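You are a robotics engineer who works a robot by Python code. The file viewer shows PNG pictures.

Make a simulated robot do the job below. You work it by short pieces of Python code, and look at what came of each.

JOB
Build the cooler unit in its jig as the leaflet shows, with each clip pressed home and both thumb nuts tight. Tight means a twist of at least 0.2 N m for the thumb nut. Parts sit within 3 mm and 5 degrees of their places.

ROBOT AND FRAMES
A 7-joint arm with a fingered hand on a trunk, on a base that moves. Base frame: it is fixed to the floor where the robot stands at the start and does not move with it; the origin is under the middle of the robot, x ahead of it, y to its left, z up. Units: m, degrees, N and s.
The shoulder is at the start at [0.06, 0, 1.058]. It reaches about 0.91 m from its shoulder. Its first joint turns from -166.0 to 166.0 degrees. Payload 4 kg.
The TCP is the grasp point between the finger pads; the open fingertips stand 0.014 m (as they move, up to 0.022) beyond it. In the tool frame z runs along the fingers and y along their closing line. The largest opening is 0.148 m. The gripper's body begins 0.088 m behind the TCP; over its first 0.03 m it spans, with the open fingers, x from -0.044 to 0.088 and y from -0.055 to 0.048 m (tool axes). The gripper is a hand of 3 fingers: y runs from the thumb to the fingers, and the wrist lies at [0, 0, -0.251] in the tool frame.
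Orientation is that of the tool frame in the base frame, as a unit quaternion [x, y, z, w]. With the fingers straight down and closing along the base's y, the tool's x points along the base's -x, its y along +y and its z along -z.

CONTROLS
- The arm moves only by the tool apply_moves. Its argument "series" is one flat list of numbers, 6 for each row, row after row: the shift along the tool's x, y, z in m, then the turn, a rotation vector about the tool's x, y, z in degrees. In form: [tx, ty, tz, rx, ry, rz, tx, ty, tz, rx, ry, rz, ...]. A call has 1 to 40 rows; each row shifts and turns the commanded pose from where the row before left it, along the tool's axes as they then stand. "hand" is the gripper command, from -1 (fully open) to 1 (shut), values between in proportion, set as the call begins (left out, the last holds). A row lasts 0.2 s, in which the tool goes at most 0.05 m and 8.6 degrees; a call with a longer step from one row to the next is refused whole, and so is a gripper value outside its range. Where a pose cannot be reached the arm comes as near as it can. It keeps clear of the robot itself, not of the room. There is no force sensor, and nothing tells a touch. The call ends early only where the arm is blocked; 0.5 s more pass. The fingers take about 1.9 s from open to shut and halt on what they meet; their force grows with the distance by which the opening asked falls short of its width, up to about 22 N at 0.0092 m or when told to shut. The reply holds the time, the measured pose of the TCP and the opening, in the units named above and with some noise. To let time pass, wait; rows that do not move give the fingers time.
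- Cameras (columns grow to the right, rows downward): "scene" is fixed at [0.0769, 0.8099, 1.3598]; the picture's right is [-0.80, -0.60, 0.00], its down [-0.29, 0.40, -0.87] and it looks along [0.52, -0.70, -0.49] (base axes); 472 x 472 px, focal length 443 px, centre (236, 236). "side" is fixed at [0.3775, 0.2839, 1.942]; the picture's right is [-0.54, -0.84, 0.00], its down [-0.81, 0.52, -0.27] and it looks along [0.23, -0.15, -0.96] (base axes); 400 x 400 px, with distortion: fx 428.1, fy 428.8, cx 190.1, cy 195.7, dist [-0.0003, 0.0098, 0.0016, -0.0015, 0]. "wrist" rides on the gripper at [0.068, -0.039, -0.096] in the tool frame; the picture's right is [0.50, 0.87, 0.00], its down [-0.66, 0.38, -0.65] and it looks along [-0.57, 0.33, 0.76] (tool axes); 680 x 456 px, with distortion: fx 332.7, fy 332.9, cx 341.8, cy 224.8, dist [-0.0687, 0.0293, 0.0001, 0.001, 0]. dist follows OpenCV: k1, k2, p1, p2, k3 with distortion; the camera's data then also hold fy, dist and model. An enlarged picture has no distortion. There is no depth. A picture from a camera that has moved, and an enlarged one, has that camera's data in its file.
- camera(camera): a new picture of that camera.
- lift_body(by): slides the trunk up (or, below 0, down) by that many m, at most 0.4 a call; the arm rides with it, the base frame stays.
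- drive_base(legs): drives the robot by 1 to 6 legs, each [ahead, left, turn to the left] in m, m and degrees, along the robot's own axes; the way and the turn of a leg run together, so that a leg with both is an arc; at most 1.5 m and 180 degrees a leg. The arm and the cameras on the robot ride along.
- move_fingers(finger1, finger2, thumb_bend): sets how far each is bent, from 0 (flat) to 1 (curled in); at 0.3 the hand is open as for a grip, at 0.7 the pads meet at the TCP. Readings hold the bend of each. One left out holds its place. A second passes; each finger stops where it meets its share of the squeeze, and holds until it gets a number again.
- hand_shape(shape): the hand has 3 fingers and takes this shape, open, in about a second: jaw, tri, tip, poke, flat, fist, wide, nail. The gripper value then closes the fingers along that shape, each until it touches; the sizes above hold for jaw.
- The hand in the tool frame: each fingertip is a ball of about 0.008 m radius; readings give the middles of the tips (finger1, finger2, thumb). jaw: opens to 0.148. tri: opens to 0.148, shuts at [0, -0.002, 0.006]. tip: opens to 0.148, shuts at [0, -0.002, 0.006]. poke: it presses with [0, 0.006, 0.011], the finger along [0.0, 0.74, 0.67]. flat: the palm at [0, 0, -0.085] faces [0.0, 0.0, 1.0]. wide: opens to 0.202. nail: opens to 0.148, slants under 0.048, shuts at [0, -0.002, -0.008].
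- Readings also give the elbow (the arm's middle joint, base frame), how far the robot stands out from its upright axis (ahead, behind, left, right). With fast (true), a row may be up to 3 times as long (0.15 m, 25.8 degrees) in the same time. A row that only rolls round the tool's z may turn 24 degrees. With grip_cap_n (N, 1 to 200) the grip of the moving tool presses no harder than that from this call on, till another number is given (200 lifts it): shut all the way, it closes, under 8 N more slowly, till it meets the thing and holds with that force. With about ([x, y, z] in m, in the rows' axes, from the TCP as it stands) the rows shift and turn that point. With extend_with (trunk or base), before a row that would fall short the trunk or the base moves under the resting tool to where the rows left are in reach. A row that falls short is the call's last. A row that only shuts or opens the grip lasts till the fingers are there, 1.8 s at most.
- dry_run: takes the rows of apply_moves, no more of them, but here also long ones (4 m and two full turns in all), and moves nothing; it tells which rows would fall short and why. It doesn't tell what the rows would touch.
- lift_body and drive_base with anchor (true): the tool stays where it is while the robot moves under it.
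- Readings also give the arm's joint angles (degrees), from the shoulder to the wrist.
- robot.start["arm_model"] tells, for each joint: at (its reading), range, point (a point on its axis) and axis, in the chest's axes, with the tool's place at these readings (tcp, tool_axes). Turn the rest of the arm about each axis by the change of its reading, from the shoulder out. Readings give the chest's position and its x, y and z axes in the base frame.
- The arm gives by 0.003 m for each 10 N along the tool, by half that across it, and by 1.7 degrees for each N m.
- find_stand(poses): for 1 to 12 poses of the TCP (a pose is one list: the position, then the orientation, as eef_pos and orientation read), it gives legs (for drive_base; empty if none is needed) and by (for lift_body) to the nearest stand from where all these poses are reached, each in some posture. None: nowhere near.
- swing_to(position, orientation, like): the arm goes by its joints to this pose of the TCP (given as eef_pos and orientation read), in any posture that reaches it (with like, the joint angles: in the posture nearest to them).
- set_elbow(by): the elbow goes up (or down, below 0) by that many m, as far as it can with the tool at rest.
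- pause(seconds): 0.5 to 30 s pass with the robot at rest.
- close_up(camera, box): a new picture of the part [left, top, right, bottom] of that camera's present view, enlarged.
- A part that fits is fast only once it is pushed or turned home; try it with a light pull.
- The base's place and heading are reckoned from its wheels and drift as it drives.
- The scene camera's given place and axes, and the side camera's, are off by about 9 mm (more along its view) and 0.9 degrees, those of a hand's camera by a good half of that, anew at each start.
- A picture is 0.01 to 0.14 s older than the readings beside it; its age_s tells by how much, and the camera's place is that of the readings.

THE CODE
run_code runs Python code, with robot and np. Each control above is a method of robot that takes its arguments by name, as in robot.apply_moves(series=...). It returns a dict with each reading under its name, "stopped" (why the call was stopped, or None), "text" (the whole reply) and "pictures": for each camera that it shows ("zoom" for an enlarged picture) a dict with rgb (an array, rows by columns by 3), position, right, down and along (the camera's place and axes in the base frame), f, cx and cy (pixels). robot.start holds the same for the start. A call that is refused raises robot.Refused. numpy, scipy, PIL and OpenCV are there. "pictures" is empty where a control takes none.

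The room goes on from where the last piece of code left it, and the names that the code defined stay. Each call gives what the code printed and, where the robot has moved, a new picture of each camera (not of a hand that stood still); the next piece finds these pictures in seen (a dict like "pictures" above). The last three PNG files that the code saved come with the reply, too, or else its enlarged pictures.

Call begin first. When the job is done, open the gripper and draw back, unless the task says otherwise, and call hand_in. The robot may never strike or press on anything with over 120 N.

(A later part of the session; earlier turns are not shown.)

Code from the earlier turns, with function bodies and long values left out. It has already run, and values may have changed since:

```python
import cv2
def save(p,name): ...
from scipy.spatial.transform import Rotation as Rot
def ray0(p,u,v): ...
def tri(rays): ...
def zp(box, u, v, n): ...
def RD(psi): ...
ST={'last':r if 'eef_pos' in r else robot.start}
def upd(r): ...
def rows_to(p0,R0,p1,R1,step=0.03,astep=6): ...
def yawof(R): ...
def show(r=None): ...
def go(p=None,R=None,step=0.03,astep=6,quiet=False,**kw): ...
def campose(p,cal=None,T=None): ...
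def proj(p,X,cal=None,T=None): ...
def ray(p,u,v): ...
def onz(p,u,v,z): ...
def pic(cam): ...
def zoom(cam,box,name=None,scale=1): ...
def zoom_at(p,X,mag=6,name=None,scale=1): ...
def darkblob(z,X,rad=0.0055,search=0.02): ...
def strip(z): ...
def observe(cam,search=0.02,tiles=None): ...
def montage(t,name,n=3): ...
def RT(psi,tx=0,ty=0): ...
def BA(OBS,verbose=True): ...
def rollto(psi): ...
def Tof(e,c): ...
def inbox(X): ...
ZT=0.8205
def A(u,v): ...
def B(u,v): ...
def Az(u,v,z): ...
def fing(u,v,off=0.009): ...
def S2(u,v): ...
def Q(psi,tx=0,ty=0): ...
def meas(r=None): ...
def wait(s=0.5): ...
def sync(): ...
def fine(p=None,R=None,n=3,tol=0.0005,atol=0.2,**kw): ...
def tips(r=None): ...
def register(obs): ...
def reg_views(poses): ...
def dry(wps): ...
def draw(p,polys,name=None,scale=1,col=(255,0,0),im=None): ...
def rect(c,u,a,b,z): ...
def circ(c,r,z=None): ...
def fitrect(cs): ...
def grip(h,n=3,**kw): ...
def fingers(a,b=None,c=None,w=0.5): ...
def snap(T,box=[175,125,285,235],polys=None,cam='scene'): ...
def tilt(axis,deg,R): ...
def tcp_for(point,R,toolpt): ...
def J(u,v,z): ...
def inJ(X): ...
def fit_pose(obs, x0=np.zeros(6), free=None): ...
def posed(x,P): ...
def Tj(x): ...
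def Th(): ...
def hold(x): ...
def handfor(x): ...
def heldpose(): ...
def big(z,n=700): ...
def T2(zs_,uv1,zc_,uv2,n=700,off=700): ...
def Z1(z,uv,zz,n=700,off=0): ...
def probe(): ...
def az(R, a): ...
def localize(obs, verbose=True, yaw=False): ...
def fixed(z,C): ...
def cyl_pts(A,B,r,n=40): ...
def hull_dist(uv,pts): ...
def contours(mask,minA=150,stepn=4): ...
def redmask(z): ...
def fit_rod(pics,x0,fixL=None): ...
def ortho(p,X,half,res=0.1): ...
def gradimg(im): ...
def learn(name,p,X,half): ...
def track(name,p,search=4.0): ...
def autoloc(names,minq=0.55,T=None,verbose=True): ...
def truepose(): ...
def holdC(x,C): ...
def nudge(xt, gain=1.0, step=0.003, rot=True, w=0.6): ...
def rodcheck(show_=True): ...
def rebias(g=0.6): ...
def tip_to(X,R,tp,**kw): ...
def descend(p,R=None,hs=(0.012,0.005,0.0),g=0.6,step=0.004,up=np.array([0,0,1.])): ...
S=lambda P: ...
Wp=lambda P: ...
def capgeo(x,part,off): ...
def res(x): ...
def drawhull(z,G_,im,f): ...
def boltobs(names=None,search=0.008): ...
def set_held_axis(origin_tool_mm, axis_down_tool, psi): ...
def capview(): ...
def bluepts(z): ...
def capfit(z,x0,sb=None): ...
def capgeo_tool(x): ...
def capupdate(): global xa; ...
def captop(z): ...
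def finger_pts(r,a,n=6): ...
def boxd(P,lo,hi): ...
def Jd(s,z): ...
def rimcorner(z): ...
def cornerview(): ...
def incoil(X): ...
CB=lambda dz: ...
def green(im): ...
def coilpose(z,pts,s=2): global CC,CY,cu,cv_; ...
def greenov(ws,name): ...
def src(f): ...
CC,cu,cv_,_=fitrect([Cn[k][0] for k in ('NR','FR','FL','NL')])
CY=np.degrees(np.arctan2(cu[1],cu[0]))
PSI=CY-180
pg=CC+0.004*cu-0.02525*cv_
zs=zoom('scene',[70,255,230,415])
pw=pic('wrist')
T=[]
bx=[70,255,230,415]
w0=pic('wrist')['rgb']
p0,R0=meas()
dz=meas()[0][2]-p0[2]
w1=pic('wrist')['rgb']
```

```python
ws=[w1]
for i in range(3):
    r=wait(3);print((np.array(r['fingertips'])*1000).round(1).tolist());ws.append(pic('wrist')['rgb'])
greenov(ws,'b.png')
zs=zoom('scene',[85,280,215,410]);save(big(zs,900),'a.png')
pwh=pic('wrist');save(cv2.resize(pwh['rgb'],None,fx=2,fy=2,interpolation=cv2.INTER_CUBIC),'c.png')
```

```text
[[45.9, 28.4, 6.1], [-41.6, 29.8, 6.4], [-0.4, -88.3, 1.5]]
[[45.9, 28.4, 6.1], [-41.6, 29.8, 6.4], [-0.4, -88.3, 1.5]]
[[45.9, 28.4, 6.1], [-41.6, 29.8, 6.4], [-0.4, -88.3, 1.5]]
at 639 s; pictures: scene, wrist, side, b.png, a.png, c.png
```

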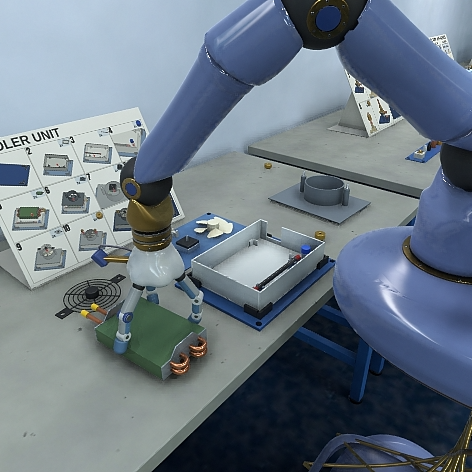

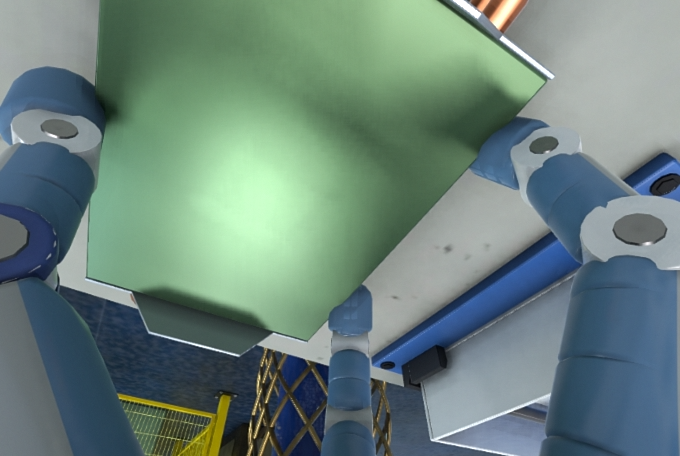

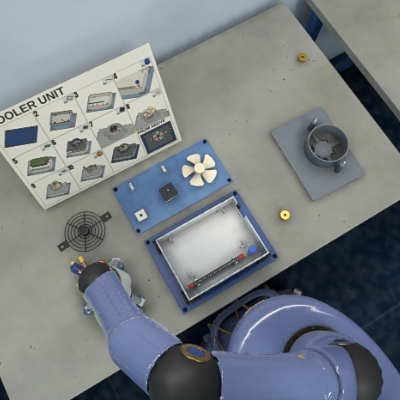

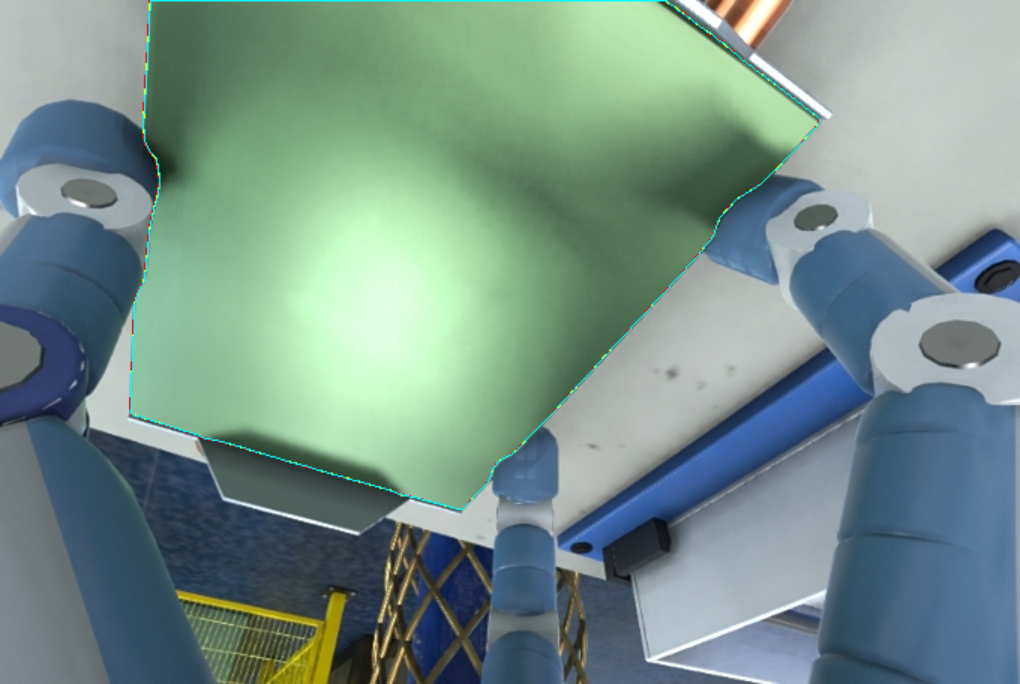

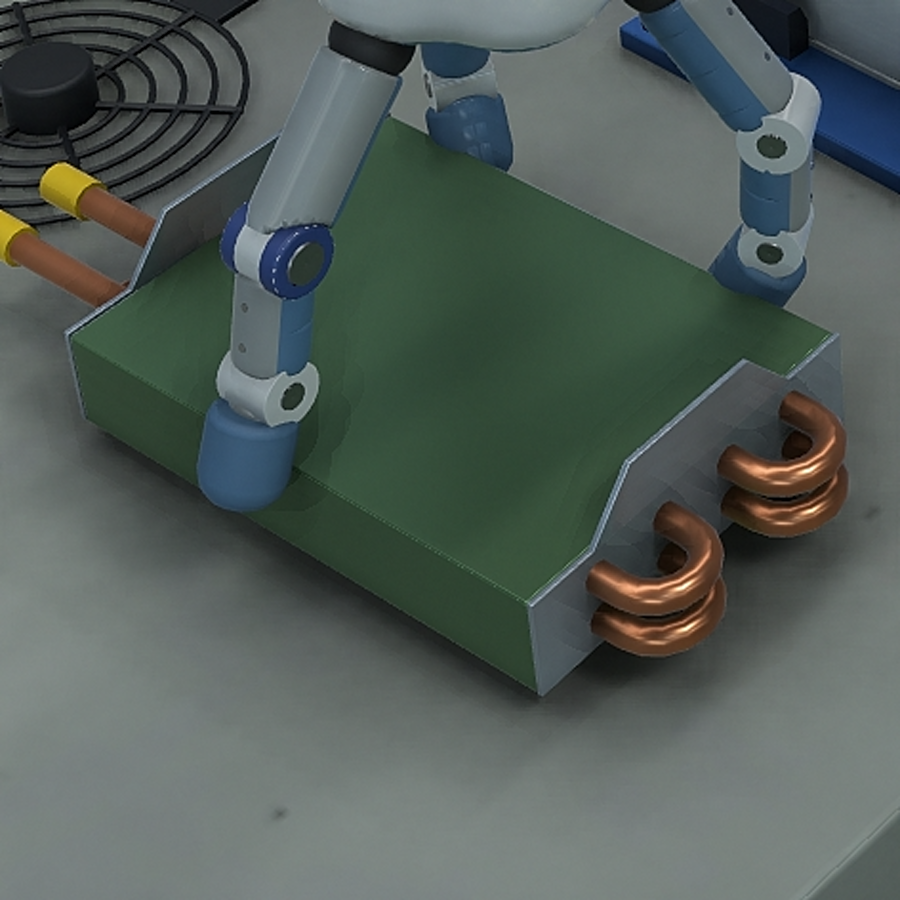

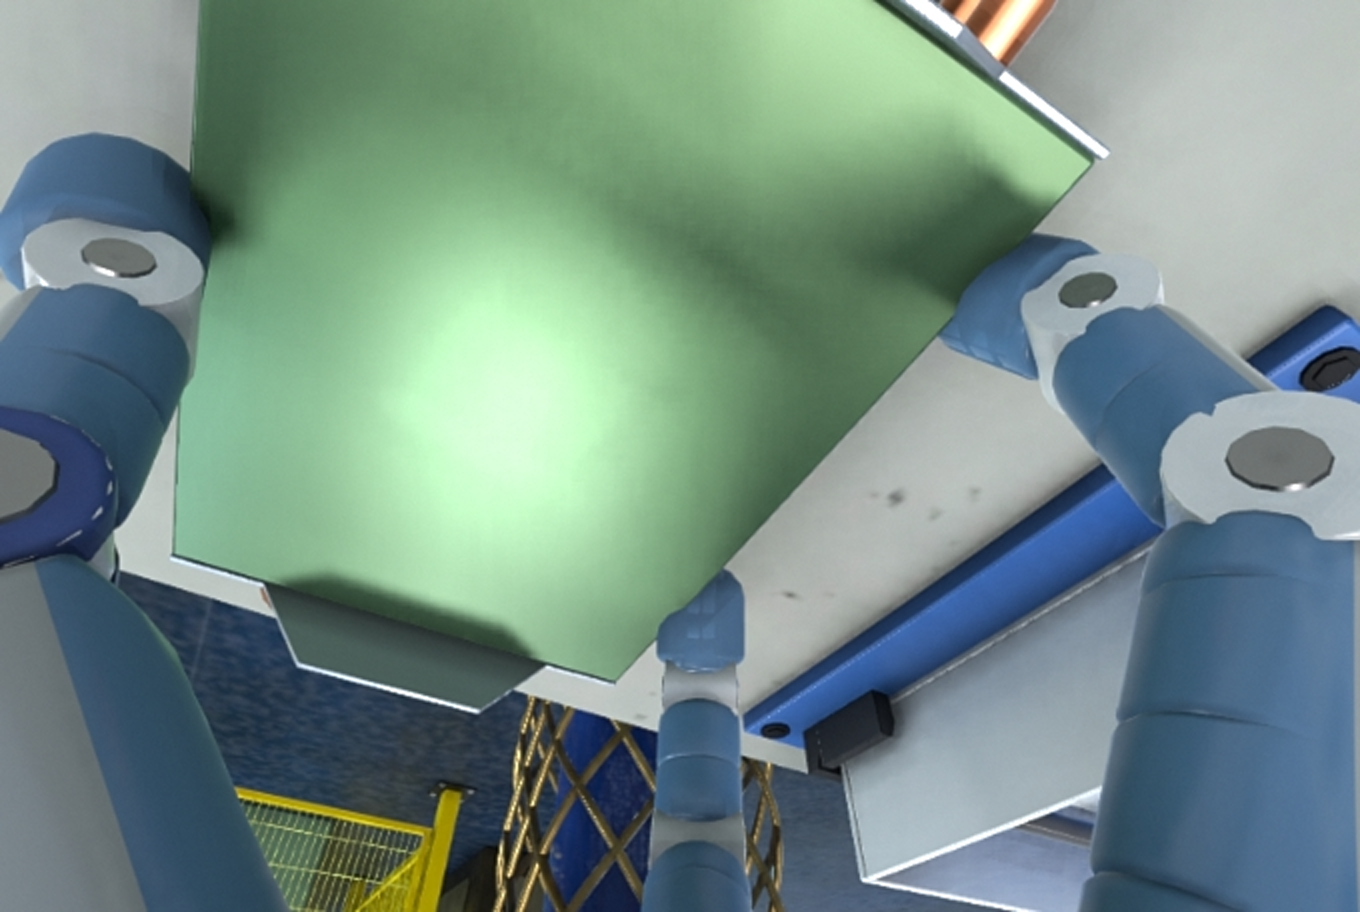

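```python
L2,W2,H_=75.8,52.75,27.0
s1=900/zs['rgb'].shape[1]
obs=[(zs,s1,(L2,W2,H_),(67,334)),(zs,s1,(-L2,W2,H_),(529,603)),(zs,s1,(-L2,W2,0),(540,694)),(zs,s1,(-L2,-W2,H_),(837,335)),(zs,s1,(L2,W2,0),(85,418)),
(zs,s1,(-75.2,20,42.5),(626,461)),(zs,s1,(-75.2,-20,42.5),(745,360)),(zs,s1,(75.2,20,42.5),(163,210)),
(pwh,2,(-L2,W2,H_),(171,556)),(pwh,2,(-L2,-W2,H_),(615,683)),(pwh,2,(L2,-W2,H_),(1108,153)),(pwh,2,(-L2,20,42.5),(297,664)),(pwh,2,(-L2,-20,42.5),(479,712))]
x0=np.r_[inJ(CC)[:2],2,0,0,93]
xc=fit_pose(obs,x0)
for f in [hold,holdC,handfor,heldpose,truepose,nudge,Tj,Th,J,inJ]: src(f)
```

```text
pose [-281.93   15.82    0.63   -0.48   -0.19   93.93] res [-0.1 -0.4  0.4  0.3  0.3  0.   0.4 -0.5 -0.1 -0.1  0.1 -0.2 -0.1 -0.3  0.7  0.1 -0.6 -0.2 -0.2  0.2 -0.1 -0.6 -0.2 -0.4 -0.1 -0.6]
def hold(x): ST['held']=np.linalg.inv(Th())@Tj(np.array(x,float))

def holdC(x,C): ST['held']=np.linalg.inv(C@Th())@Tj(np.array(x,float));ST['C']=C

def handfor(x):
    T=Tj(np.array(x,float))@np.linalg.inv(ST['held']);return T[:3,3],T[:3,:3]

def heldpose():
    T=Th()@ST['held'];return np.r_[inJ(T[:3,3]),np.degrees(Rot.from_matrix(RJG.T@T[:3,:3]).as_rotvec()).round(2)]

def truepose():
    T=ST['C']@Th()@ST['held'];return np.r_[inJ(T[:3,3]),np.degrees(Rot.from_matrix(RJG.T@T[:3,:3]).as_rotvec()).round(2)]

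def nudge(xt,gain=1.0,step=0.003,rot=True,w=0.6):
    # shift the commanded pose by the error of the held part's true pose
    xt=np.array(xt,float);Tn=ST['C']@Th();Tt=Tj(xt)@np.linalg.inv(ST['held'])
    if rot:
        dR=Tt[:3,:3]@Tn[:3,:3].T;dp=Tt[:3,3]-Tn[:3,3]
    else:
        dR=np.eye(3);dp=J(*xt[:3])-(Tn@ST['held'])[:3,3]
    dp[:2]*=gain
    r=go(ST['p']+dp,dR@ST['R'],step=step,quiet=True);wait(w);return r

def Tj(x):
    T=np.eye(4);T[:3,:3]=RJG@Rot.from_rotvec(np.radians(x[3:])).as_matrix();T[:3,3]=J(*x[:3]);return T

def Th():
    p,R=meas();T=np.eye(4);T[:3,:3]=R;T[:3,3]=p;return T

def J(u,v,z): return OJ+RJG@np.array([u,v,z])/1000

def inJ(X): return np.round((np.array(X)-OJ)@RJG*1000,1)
at 639 s; pictures: none, as the robot has not moved
```

```python
hold(xc);ST['C']=np.eye(4)
def cpose(ul,vl,zl,th,ph,roll=0):
    R=Rot.from_euler('z',th,degrees=True)*Rot.from_euler('y',-ph,degrees=True)*Rot.from_euler('x',roll,degrees=True)
    return np.r_[np.array([ul,vl,zl])+R.apply([L2,0,0]),np.degrees(R.as_rotvec())]
def leftpose(x):
    R=Rot.from_rotvec(np.radians(x[3:]));e=R.as_euler('ZYX',degrees=True)
    return np.r_[x[:3]-R.apply([L2,0,0]),e[0],-e[1],e[2]].round(1)
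def cmodel(x):
    top=[(-L2,-W2,H_),(L2,-W2,H_),(L2,W2,H_),(-L2,W2,H_),(-L2,-W2,H_)]
    out=[posed(x,top),posed(x,[(a,b,0) for a,b,c in top])]
    for s in (-1,1): out.append(posed(x,[(s*75.4,-33,27),(s*75.4,-20,42.5),(s*75.4,20,42.5),(s*75.4,33,27)]))
    for v in (11.2,33.4): out.append(posed(x,[(L2,v,20),(133,v,20)]))
    return out
def clear(x):
    p,R=handfor(x);t=np.array([inJ(p+R@np.array(f)) for f in ST['last']['fingertips']])
    print('tips',t.tolist(),'rod dist',np.hypot(t[:2,1]+57,t[:2,2]-31).round(1),'wall',round(80.7-t[2,1],1))
    print('bottom corners',[inJ(P).tolist() for P in cmodel(x)[1][:4]])
xp=cpose(-70.3,19.8,3.0,-6.5,10.2);clear(xp)
go(ST['p']+[0,0,0.03],step=0.008,quiet=True);go(ST['p']+[0,0,0.065],step=0.012);wait()
w2=pic('wrist')['rgb'];print(heldpose())
xa=cpose(-70.3,19.8,85,-6.5,0);pa,Ra=handfor(xa);print(pa,yawof(Ra))
pm=(ST['p']+pa)/2
go(pm+[0.0,0.0,0],RD(-229),step=0.012,astep=3.5)
w3=pic('wrist')['rgb'];greenov([w1,w2,w3],'b.png')
```

```text
tips [[41.1, -51.6, 44.6], [-44.4, -42.1, 28.7], [9.7, 70.0, 42.0]] rod dist [14.6 15.1] wall 10.7
bottom corners [[-76.3, -32.6, 3.0], [72.0, -49.5, 29.8], [83.9, 55.3, 29.8], [-64.3, 72.2, 3.0]]
t 642.2 pos [0.5357 0.3915 0.9518] yaw -179.1 err mm [-0.9 -2.1  0.3] deg [0.1 0.1 0.2] w 0.1055 q [-63.2, 38.8, -34.8, 100.4, 28.1, 49.9, 105.3]
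[-280.5    14.7    96.7    -0.48   -0.19   93.93]
[0.4878 0.1368 0.9395] 80.49417907575064
t 646.0 pos [0.5123 0.2637 0.9453] yaw 131.2 err mm [ 0.1 -1.5 -0.2] deg [0.2 0.3 0.2] w 0.1054 q [-64.1, 32.5, -47.9, 120.4, 36.5, 42.7, 131.7]
at 646 s; pictures: scene, wrist, side, b.png
```

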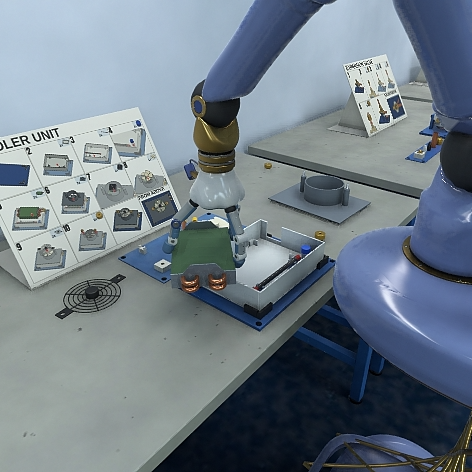

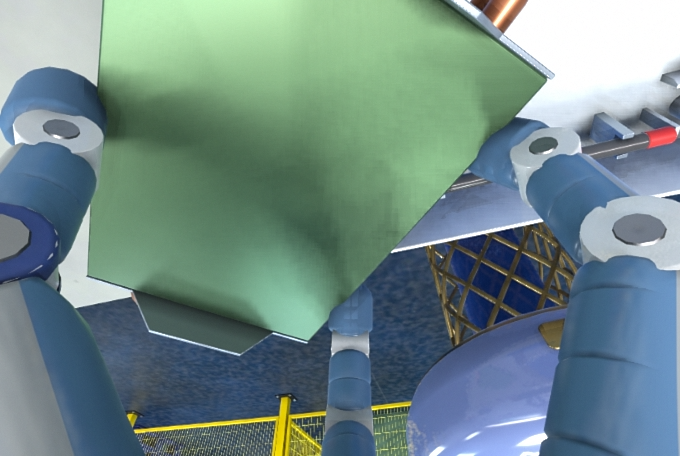

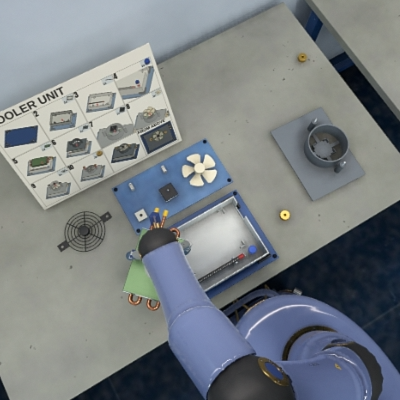

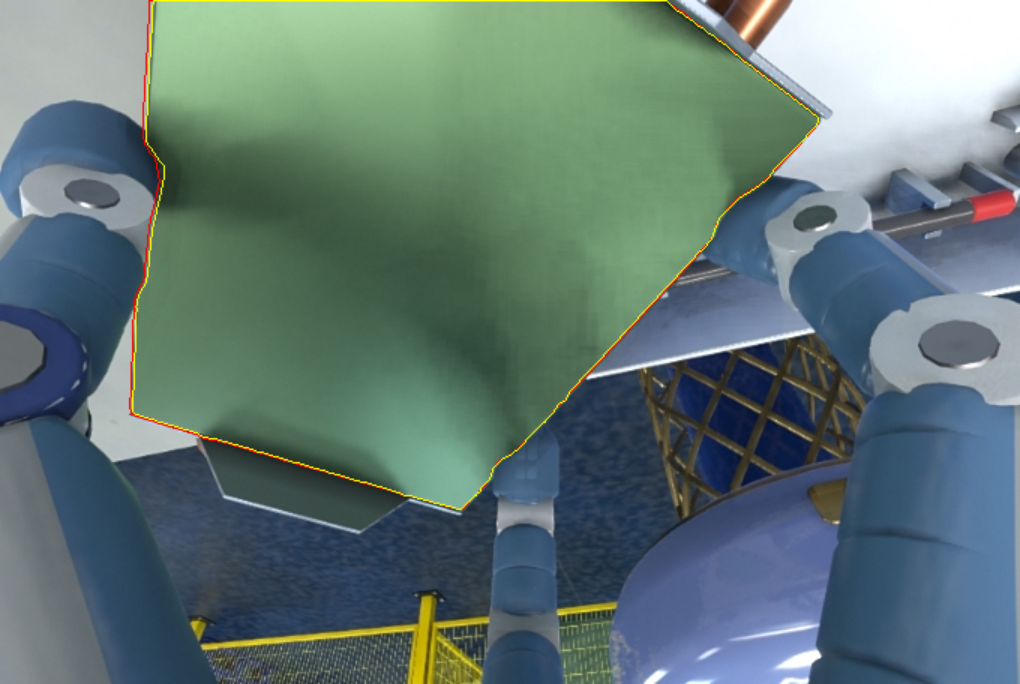

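```python
xa=cpose(-70.3,19.8,68,-6.5,10.2);pa2,Ra2=handfor(xa);pf,Rf=handfor(xp)
dry([(pa,Ra),(pa2,Ra2),(pf,Rf)])
r=go(pa,Ra,step=0.012,astep=3.5)
if not r['stopped']:
    r=go(pa2,Ra2,step=0.006,astep=2.5);wait();show()
print(leftpose(heldpose()),(np.array(ST['last']['fingertips'])*1000).round(1).tolist())
pw=pic('wrist');greenov([w1,pw['rgb']],'b.png')
zs=zoom('scene',[175,165,345,335]);draw(zs,cmodel(heldpose()),'a.png',scale=2)
```

```text
every row is in reach
fingertips at the last pose, as now bent (base frame): [[0.453, 0.102, 0.871], [0.466, 0.187, 0.856], [0.575, 0.128, 0.868]]
t 649.4 pos [0.4885 0.1355 0.9373] yaw 80.7 err mm [ 0.7 -1.4 -2.2] deg [0.1 0.3 0.2] w 0.1054 q [-59.2, 32.8, -61.9, 132.8, 47.0, 40.6, 152.4]
t 650.8 pos [0.4909 0.1417 0.9355] yaw 80.5 err mm [ 2.2 -1.  -0.5] deg [-0.   0.1 -0.1] w 0.1055 q [-70.3, 42.7, -68.1, 129.7, 44.3, 44.0, 162.0]
t 651.3 pos [0.4908 0.1419 0.9354] yaw 80.6 err mm [ 2.1 -0.8 -0.6] deg [-0.   0.1  0. ] w 0.1055 q [-70.3, 42.7, -68.0, 129.7, 44.3, 44.0, 162.0]
[-69.6  21.9  67.3  -6.5  10.2  -0.1] [[46.0, 27.6, 7.0], [-41.6, 29.8, 6.4], [-0.9, -87.8, 1.9]]
at 651 s; pictures: scene, wrist, side, b.png, a.png
```

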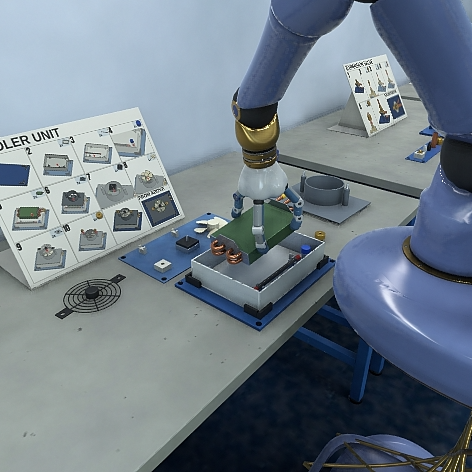

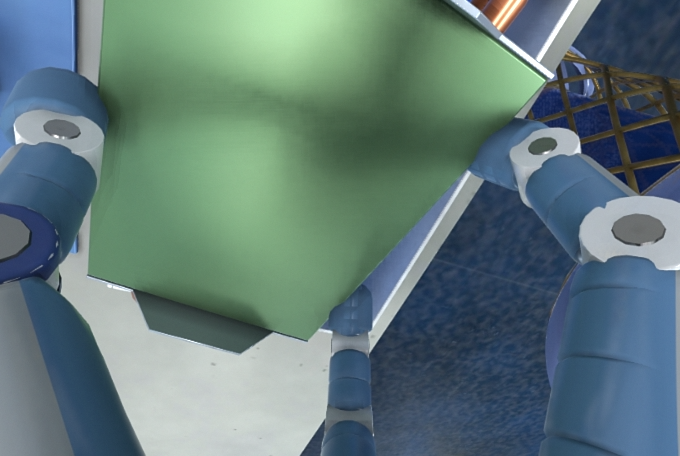

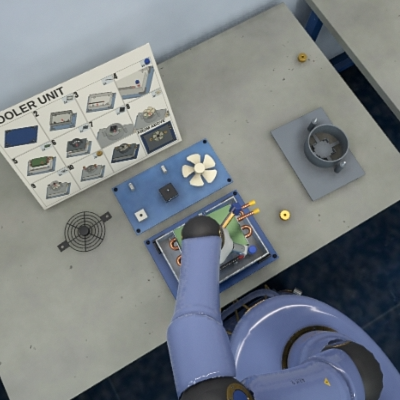

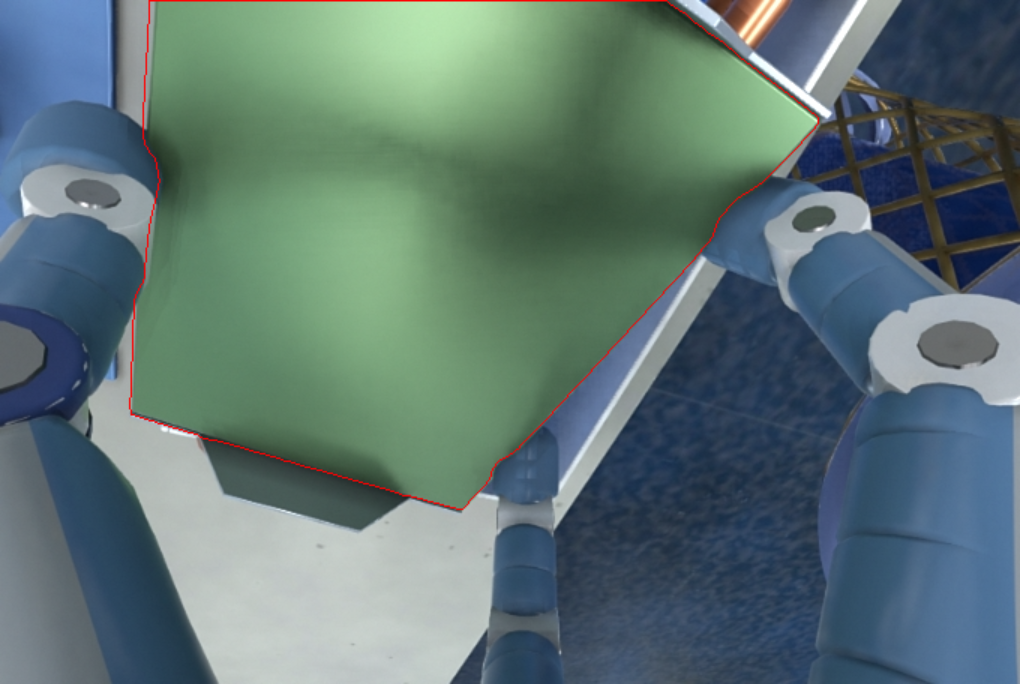

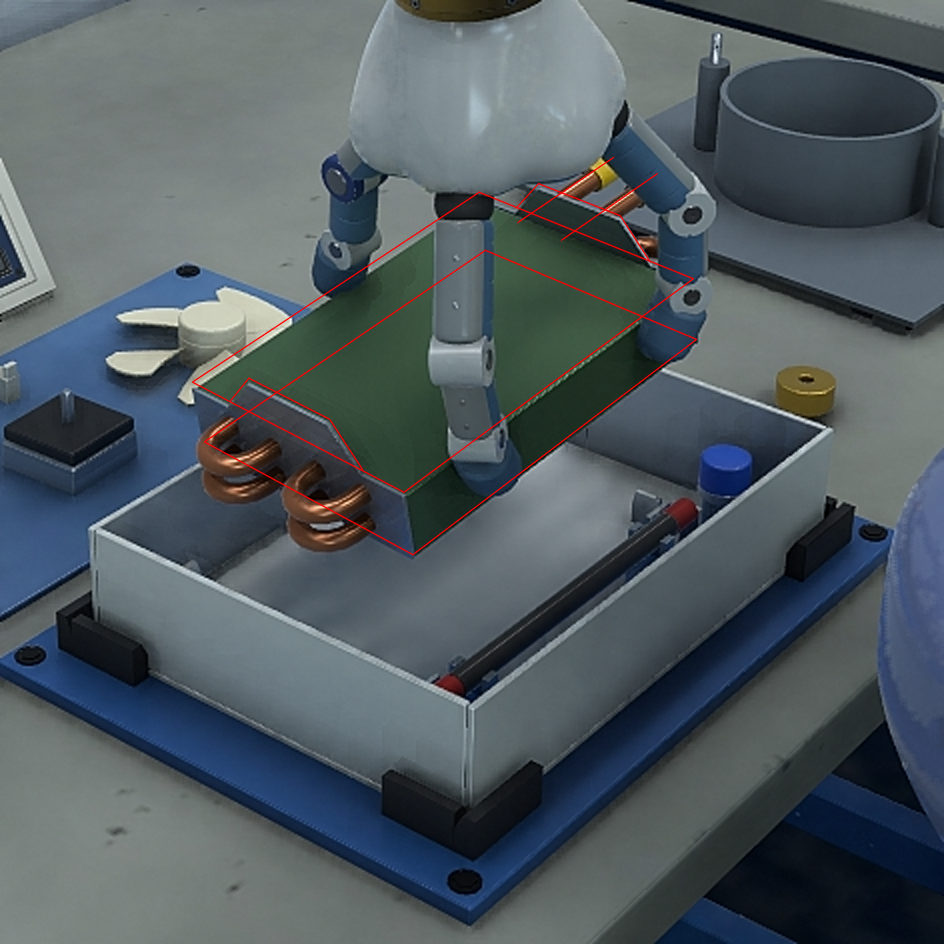

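```python
zs=zoom('scene',[200,185,315,300]);save(big(zs,1000),'a.png')
zd=zoom('side',[170,185,280,295]);draw(zd,cmodel(heldpose())[4:],'b.png',scale=1000/zd['rgb'].shape[1])
pw=pic('wrist');save(cv2.resize(pw['rgb'],None,fx=2,fy=2,interpolation=cv2.INTER_CUBIC),'c.png')
```

```text
at 651 s; pictures: a.png, b.png, c.png
```

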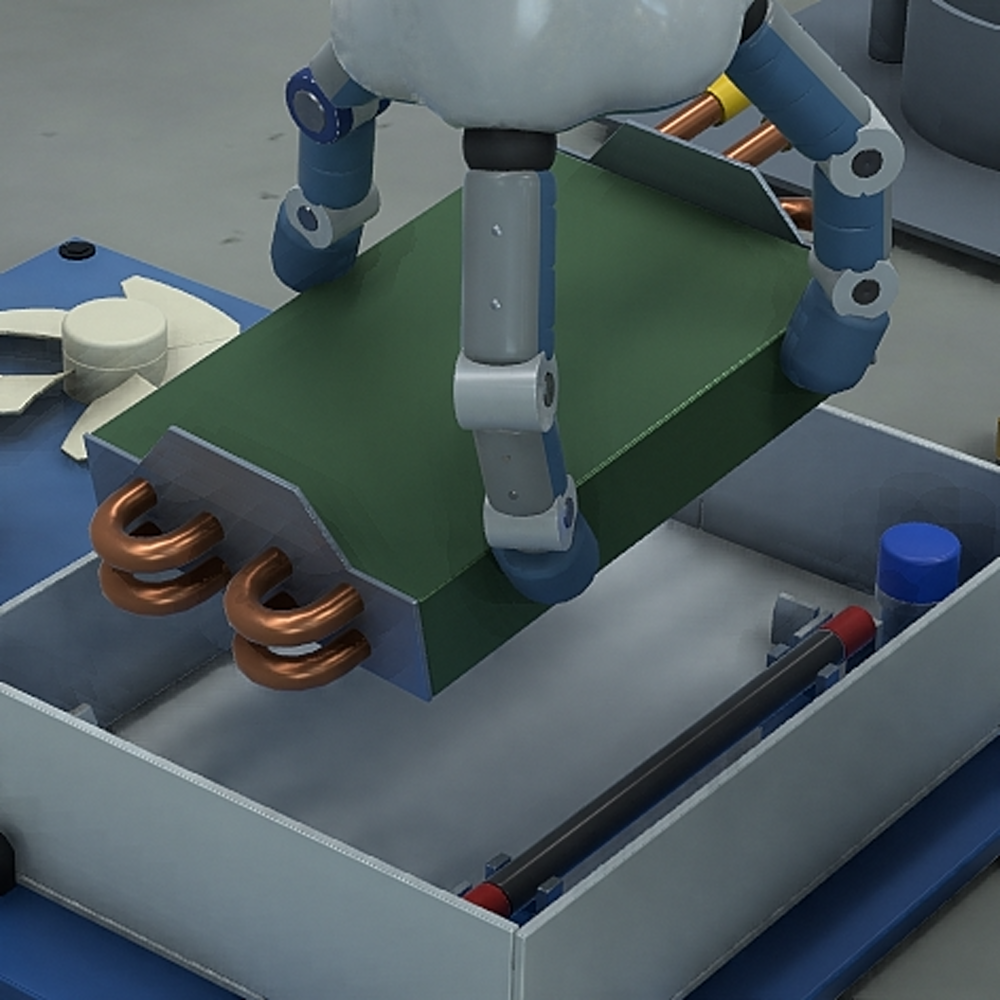

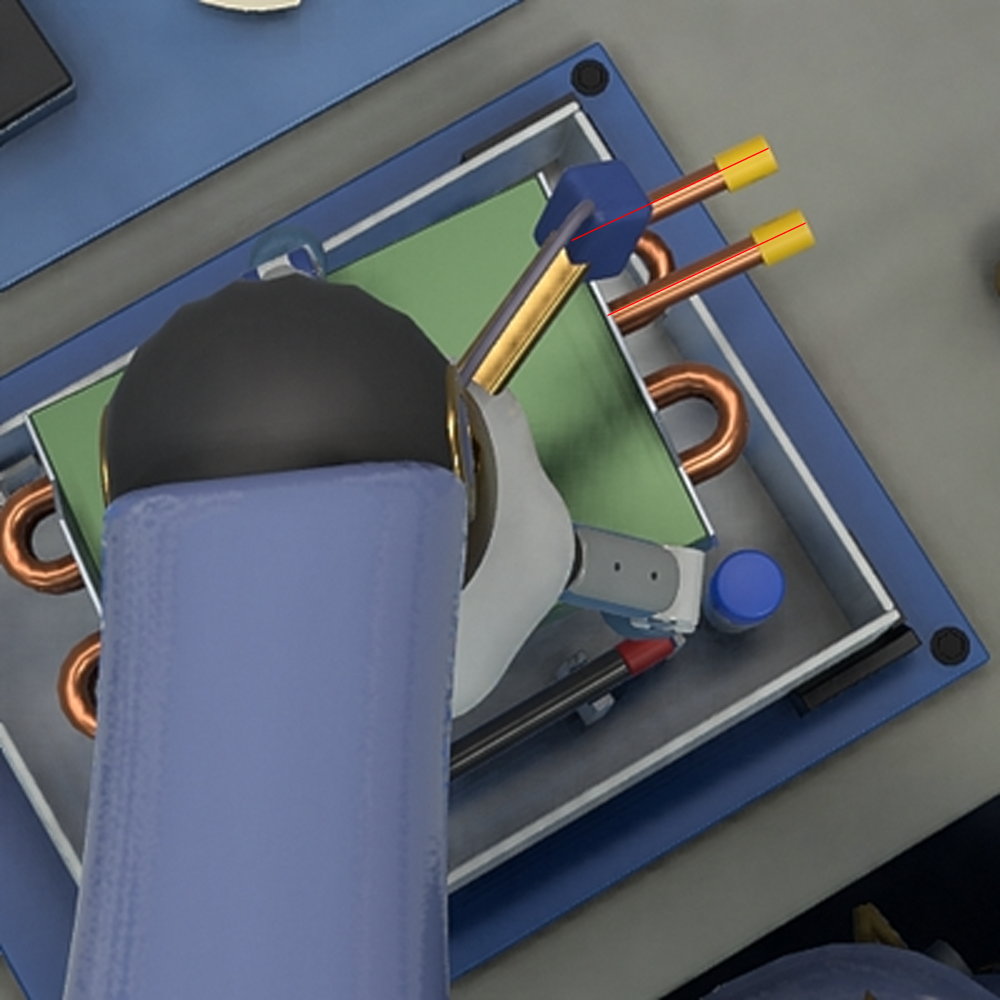

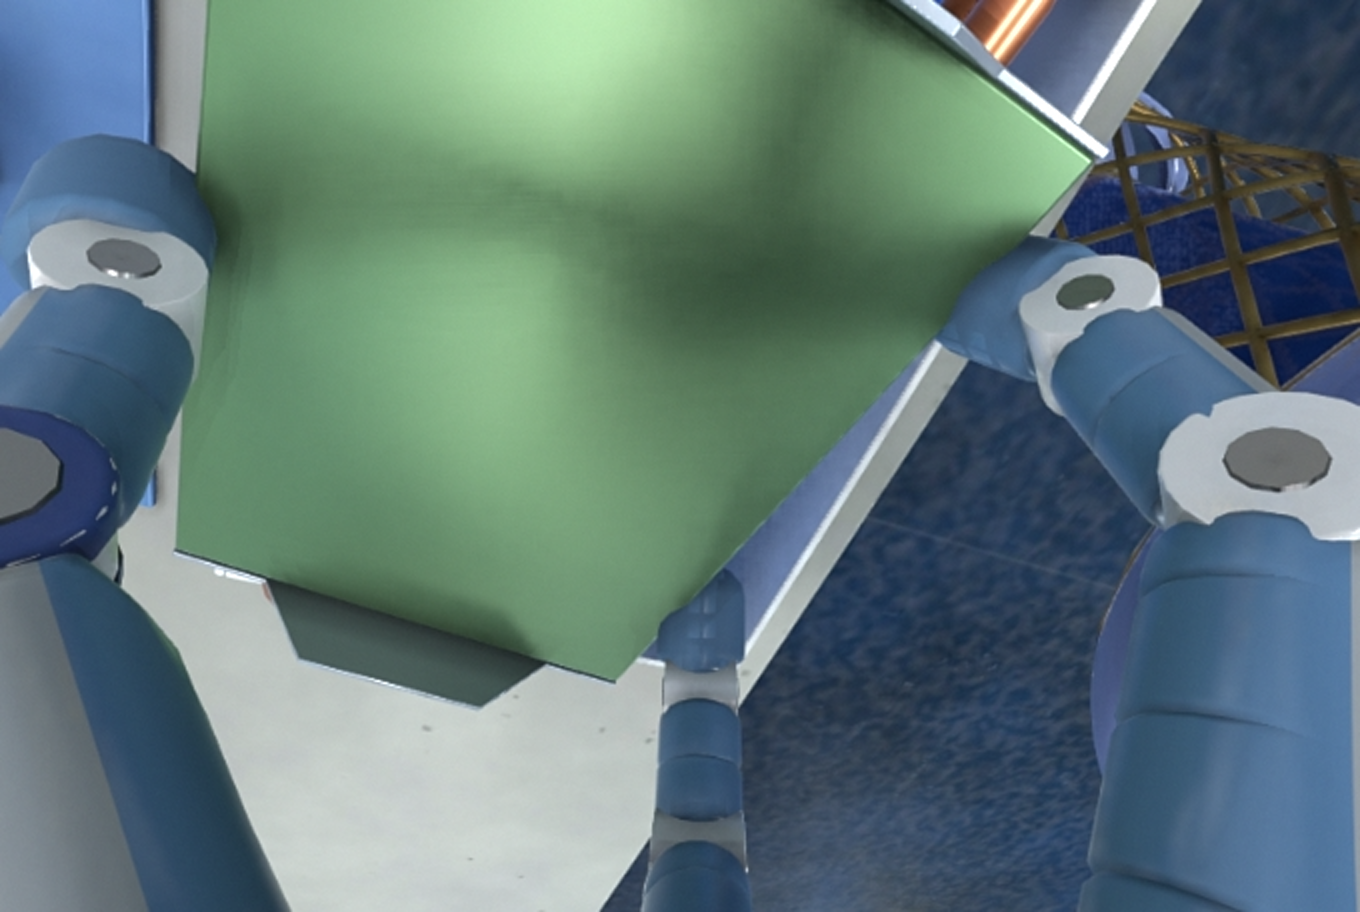

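```python
s1=1000/zs['rgb'].shape[1];s2=1000/zd['rgb'].shape[1]
obs=[(zs,s1,(-L2,W2,H_),(85,435)),(zs,s1,(-L2,-W2,H_),(416,603)),(zs,s1,(-L2,-W2,0),(430,700)),
(zs,s1,(-75.2,20,42.5),(173,427)),(zs,s1,(-75.2,-20,42.5),(298,488)),(zs,s1,(75.2,-20,42.5),(754,163)),
(zd,s2,(L2,W2,H_),(543,172)),(zd,s2,(L2,-W2,H_),(715,535)),(zd,s2,(-L2,W2,H_),(24,415)),
(pw,2,(-L2,W2,H_),(174,552)),(pw,2,(-L2,-W2,H_),(615,683)),(pw,2,(L2,-W2,H_),(1108,153)),(pw,2,(-L2,20,42.5),(299,659)),(pw,2,(-L2,-20,42.5),(481,708))]
x1=fit_pose(obs,heldpose());print(leftpose(x1),leftpose(heldpose()))
hold(x1);clear(xp)
Ti=np.linalg.inv(ST['held']);print('tips in coil',[((Ti@np.r_[f,1])[:3]*1000).round(1).tolist() for f in ST['last']['fingertips']])
```

```text
pose [  5.34  13.42  78.84  -1.28 -10.69  -6.62] res [ 0.3 -0.1 -0.1  0.3  0.2  0.3  0.1  0.1  0.3  0.6 -0.2  1.2 -0.7 -0.2 -0.6 -0.5  0.5 -0.5 -0.5 -0.1  0.2  0.5  1.6 -0.  -0.3  0.1 -0.2  0.3]
[-68.6  22.   64.7  -6.6  10.7  -0.7] [-69.6  21.9  67.3  -6.5  10.2  -0.1]
tips [[41.1, -51.0, 44.8], [-44.9, -42.4, 30.5], [8.4, 69.3, 44.0]] rod dist [15.  14.6] wall 11.4
bottom corners [[-76.3, -32.6, 3.0], [72.0, -49.5, 29.8], [83.9, 55.3, 29.8], [-64.3, 72.2, 3.0]]
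tips in coil [[48.4, -57.7, 20.1], [-39.2, -58.9, 21.3], [2.9, 58.1, 27.5]]
at 651 s; pictures: none, as the robot has not moved
```

```python
xp=cpose(-70.3,20.0,3.0,-6.5,10.2,-0.5);pf,Rf=handfor(xp)
T=[]
for hh,st,g in ((0.028,0.008,0.9),(0.012,0.005,0.6),(0.003,0.004,0.5)):
    rebias(g);r=go(pf+[0,0,hh],Rf,step=st,quiet=True);wait()
    print(leftpose(heldpose()),(np.array(ST['last']['fingertips'])*1000).round(1).tolist())
    if r['stopped']: break
pw=pic('wrist');greenov([w1,pw['rgb']],'b.png')
zs=zoom('scene',[195,195,325,325]);draw(zs,cmodel(heldpose()),'a.png',scale=2)
zd=zoom('side',[170,185,280,295]);draw(zd,cmodel(heldpose())[4:],'c.png',scale=1000/zd['rgb'].shape[1])
```

```text
[-71.1  18.5  29.4  -6.4  10.3  -0.5] [[46.0, 27.6, 7.0], [-41.6, 29.8, 6.4], [-0.9, -87.8, 1.9]]
[-68.7  19.9  13.1  -6.6  10.1  -0.3] [[46.0, 27.6, 7.0], [-41.6, 29.8, 6.4], [-0.9, -87.8, 1.9]]
[-70.9  21.3   7.4  -6.5  10.1  -0.3] [[46.0, 27.6, 7.0], [-41.6, 29.8, 6.4], [-0.9, -87.8, 1.9]]
at 656 s; pictures: scene, wrist, side, b.png, a.png, c.png
```

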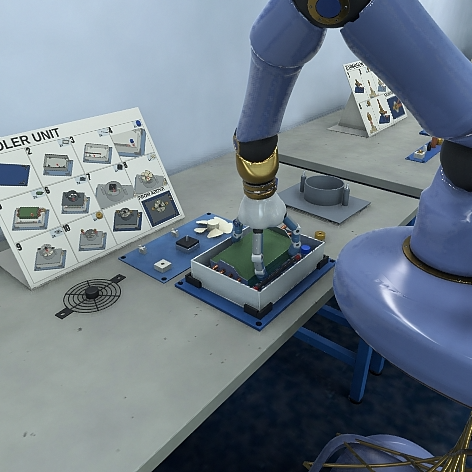

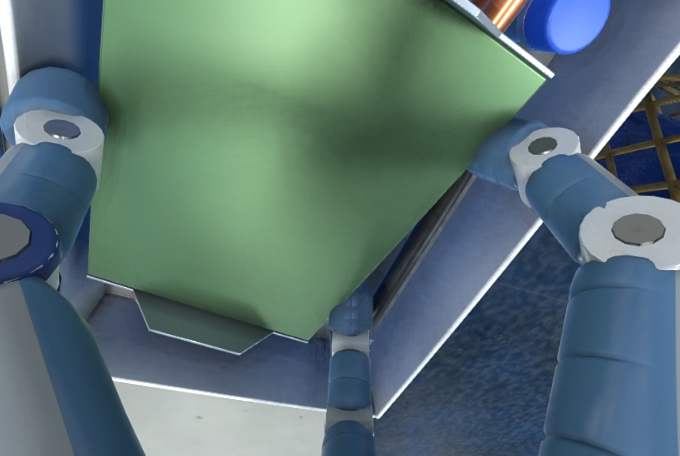

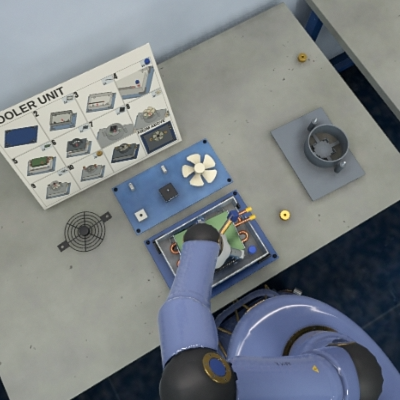

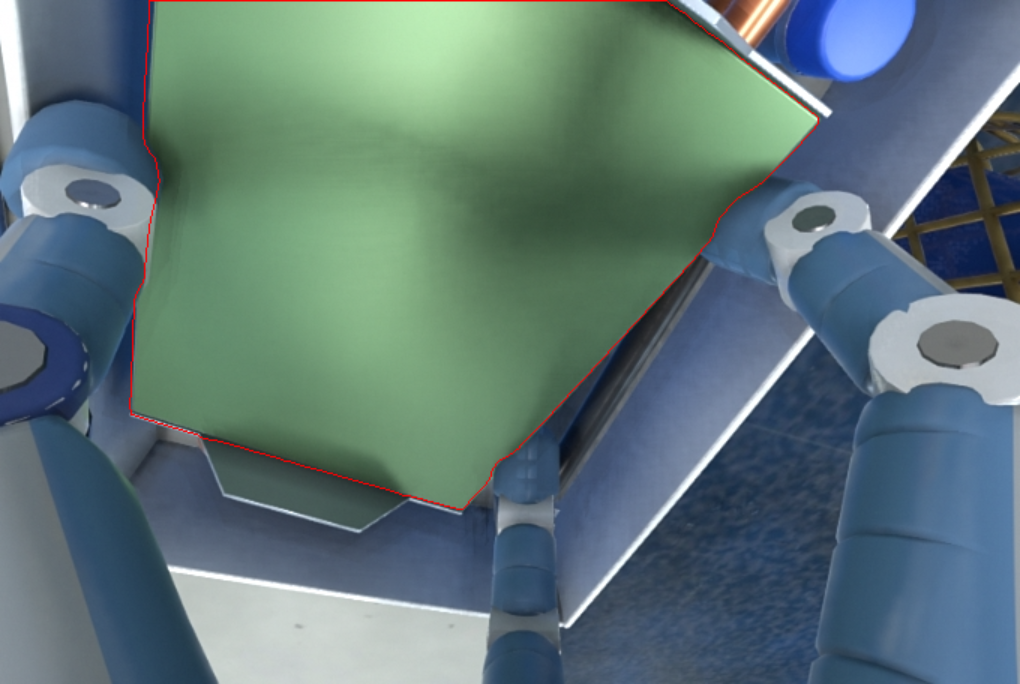

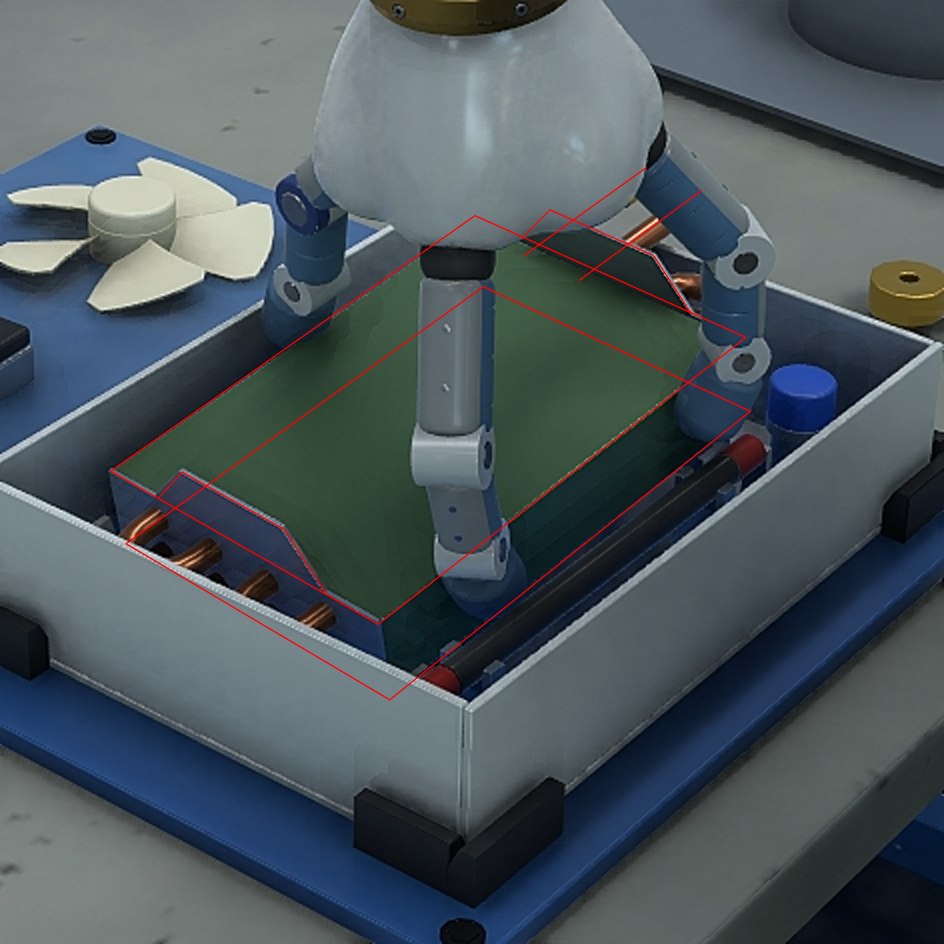

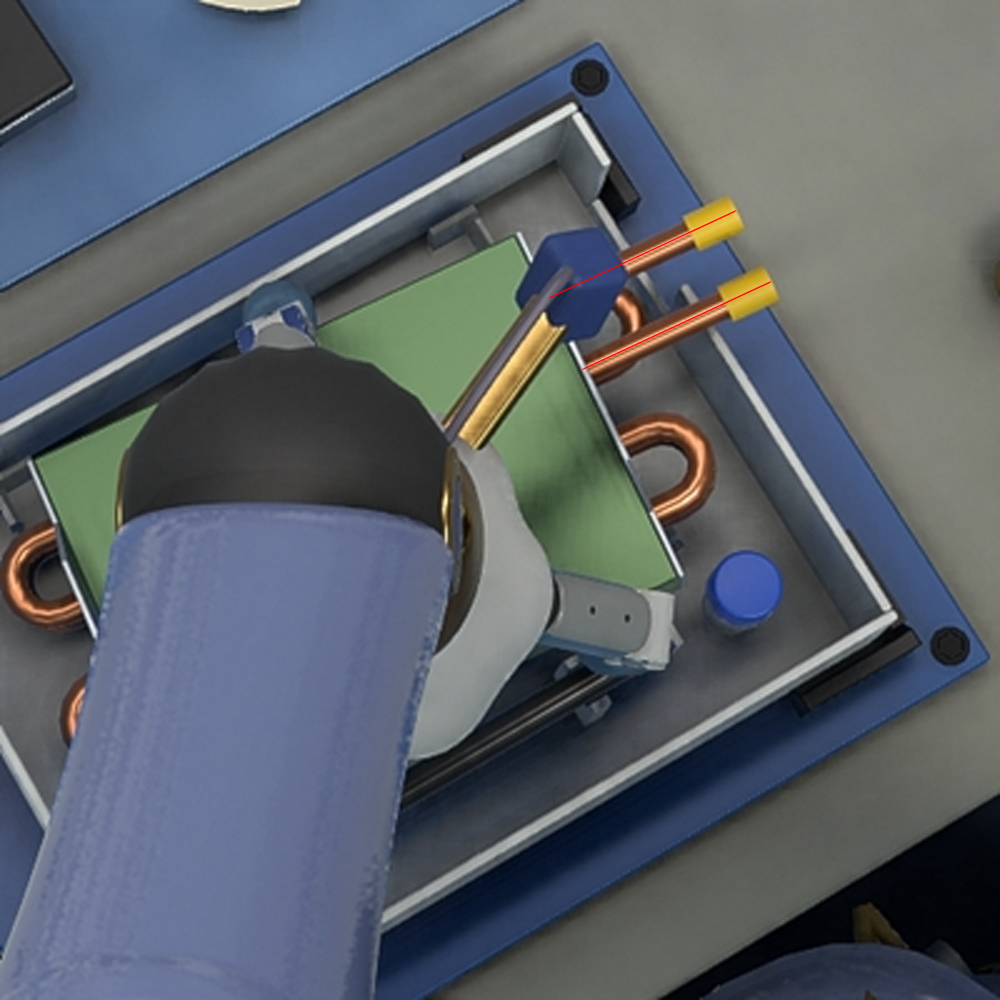

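```python
go(ST['p']+[-0.0005,0,-0.003],step=0.002,quiet=True);wait();print(leftpose(heldpose()));wa=pic('wrist')['rgb']
go(ST['p']+[0,0,-0.0025],step=0.002,quiet=True);wait();print(leftpose(heldpose()));wb=pic('wrist')['rgb']
r=ST['last'];print({k:v for k,v in r.items() if k not in('text','pictures')})
greenov([w1,wa,wb],'b.png')
zd=zoom('side',[205,190,272,257]);draw(zd,cmodel(heldpose())[4:],'c.png',scale=1000/zd['rgb'].shape[1])
```

```text
[-70.1  21.6   4.2  -6.6  10.1  -0.3]
[-69.4  20.7   2.9  -6.8  10.1  -0.3]
{'stopped': None, 't': 658.9, 'eef_pos': [0.4881, 0.1429, 0.8727], 'orientation': [-0.643, 0.761, -0.06, -0.06], 'grip_width': 0.1046, 'shape': 'wide', 'bend': [0.46, 0.47, 0.35], 'fingertips': [[0.0446, 0.0288, 0.0054], [-0.0416, 0.0298, 0.0064], [-0.0001, -0.0883, 0.0013]], 'joint angles': [-61.5, 47.5, -55.4, 130.5, 55.1, 35.2, 155.2], 'elbow': [0.3085, 0.3164, 1.3554], 'trunk travel left (down, up)': [-0.578, 0.012], 'robot x, y, heading': [0.1013, 0.0965, 0.1], 'stands out': [0.485, 0.348, 0.328, 0.307], 'chest position': [0.1003, 0.1002, 1.1442], 'chest axes': [[1.0, 0.0077, 0.0001], [-0.0077, 1.0, -0.0002], [-0.0001, 0.0002, 1.0]]}
at 659 s; pictures: scene, wrist, side, b.png, c.png
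```

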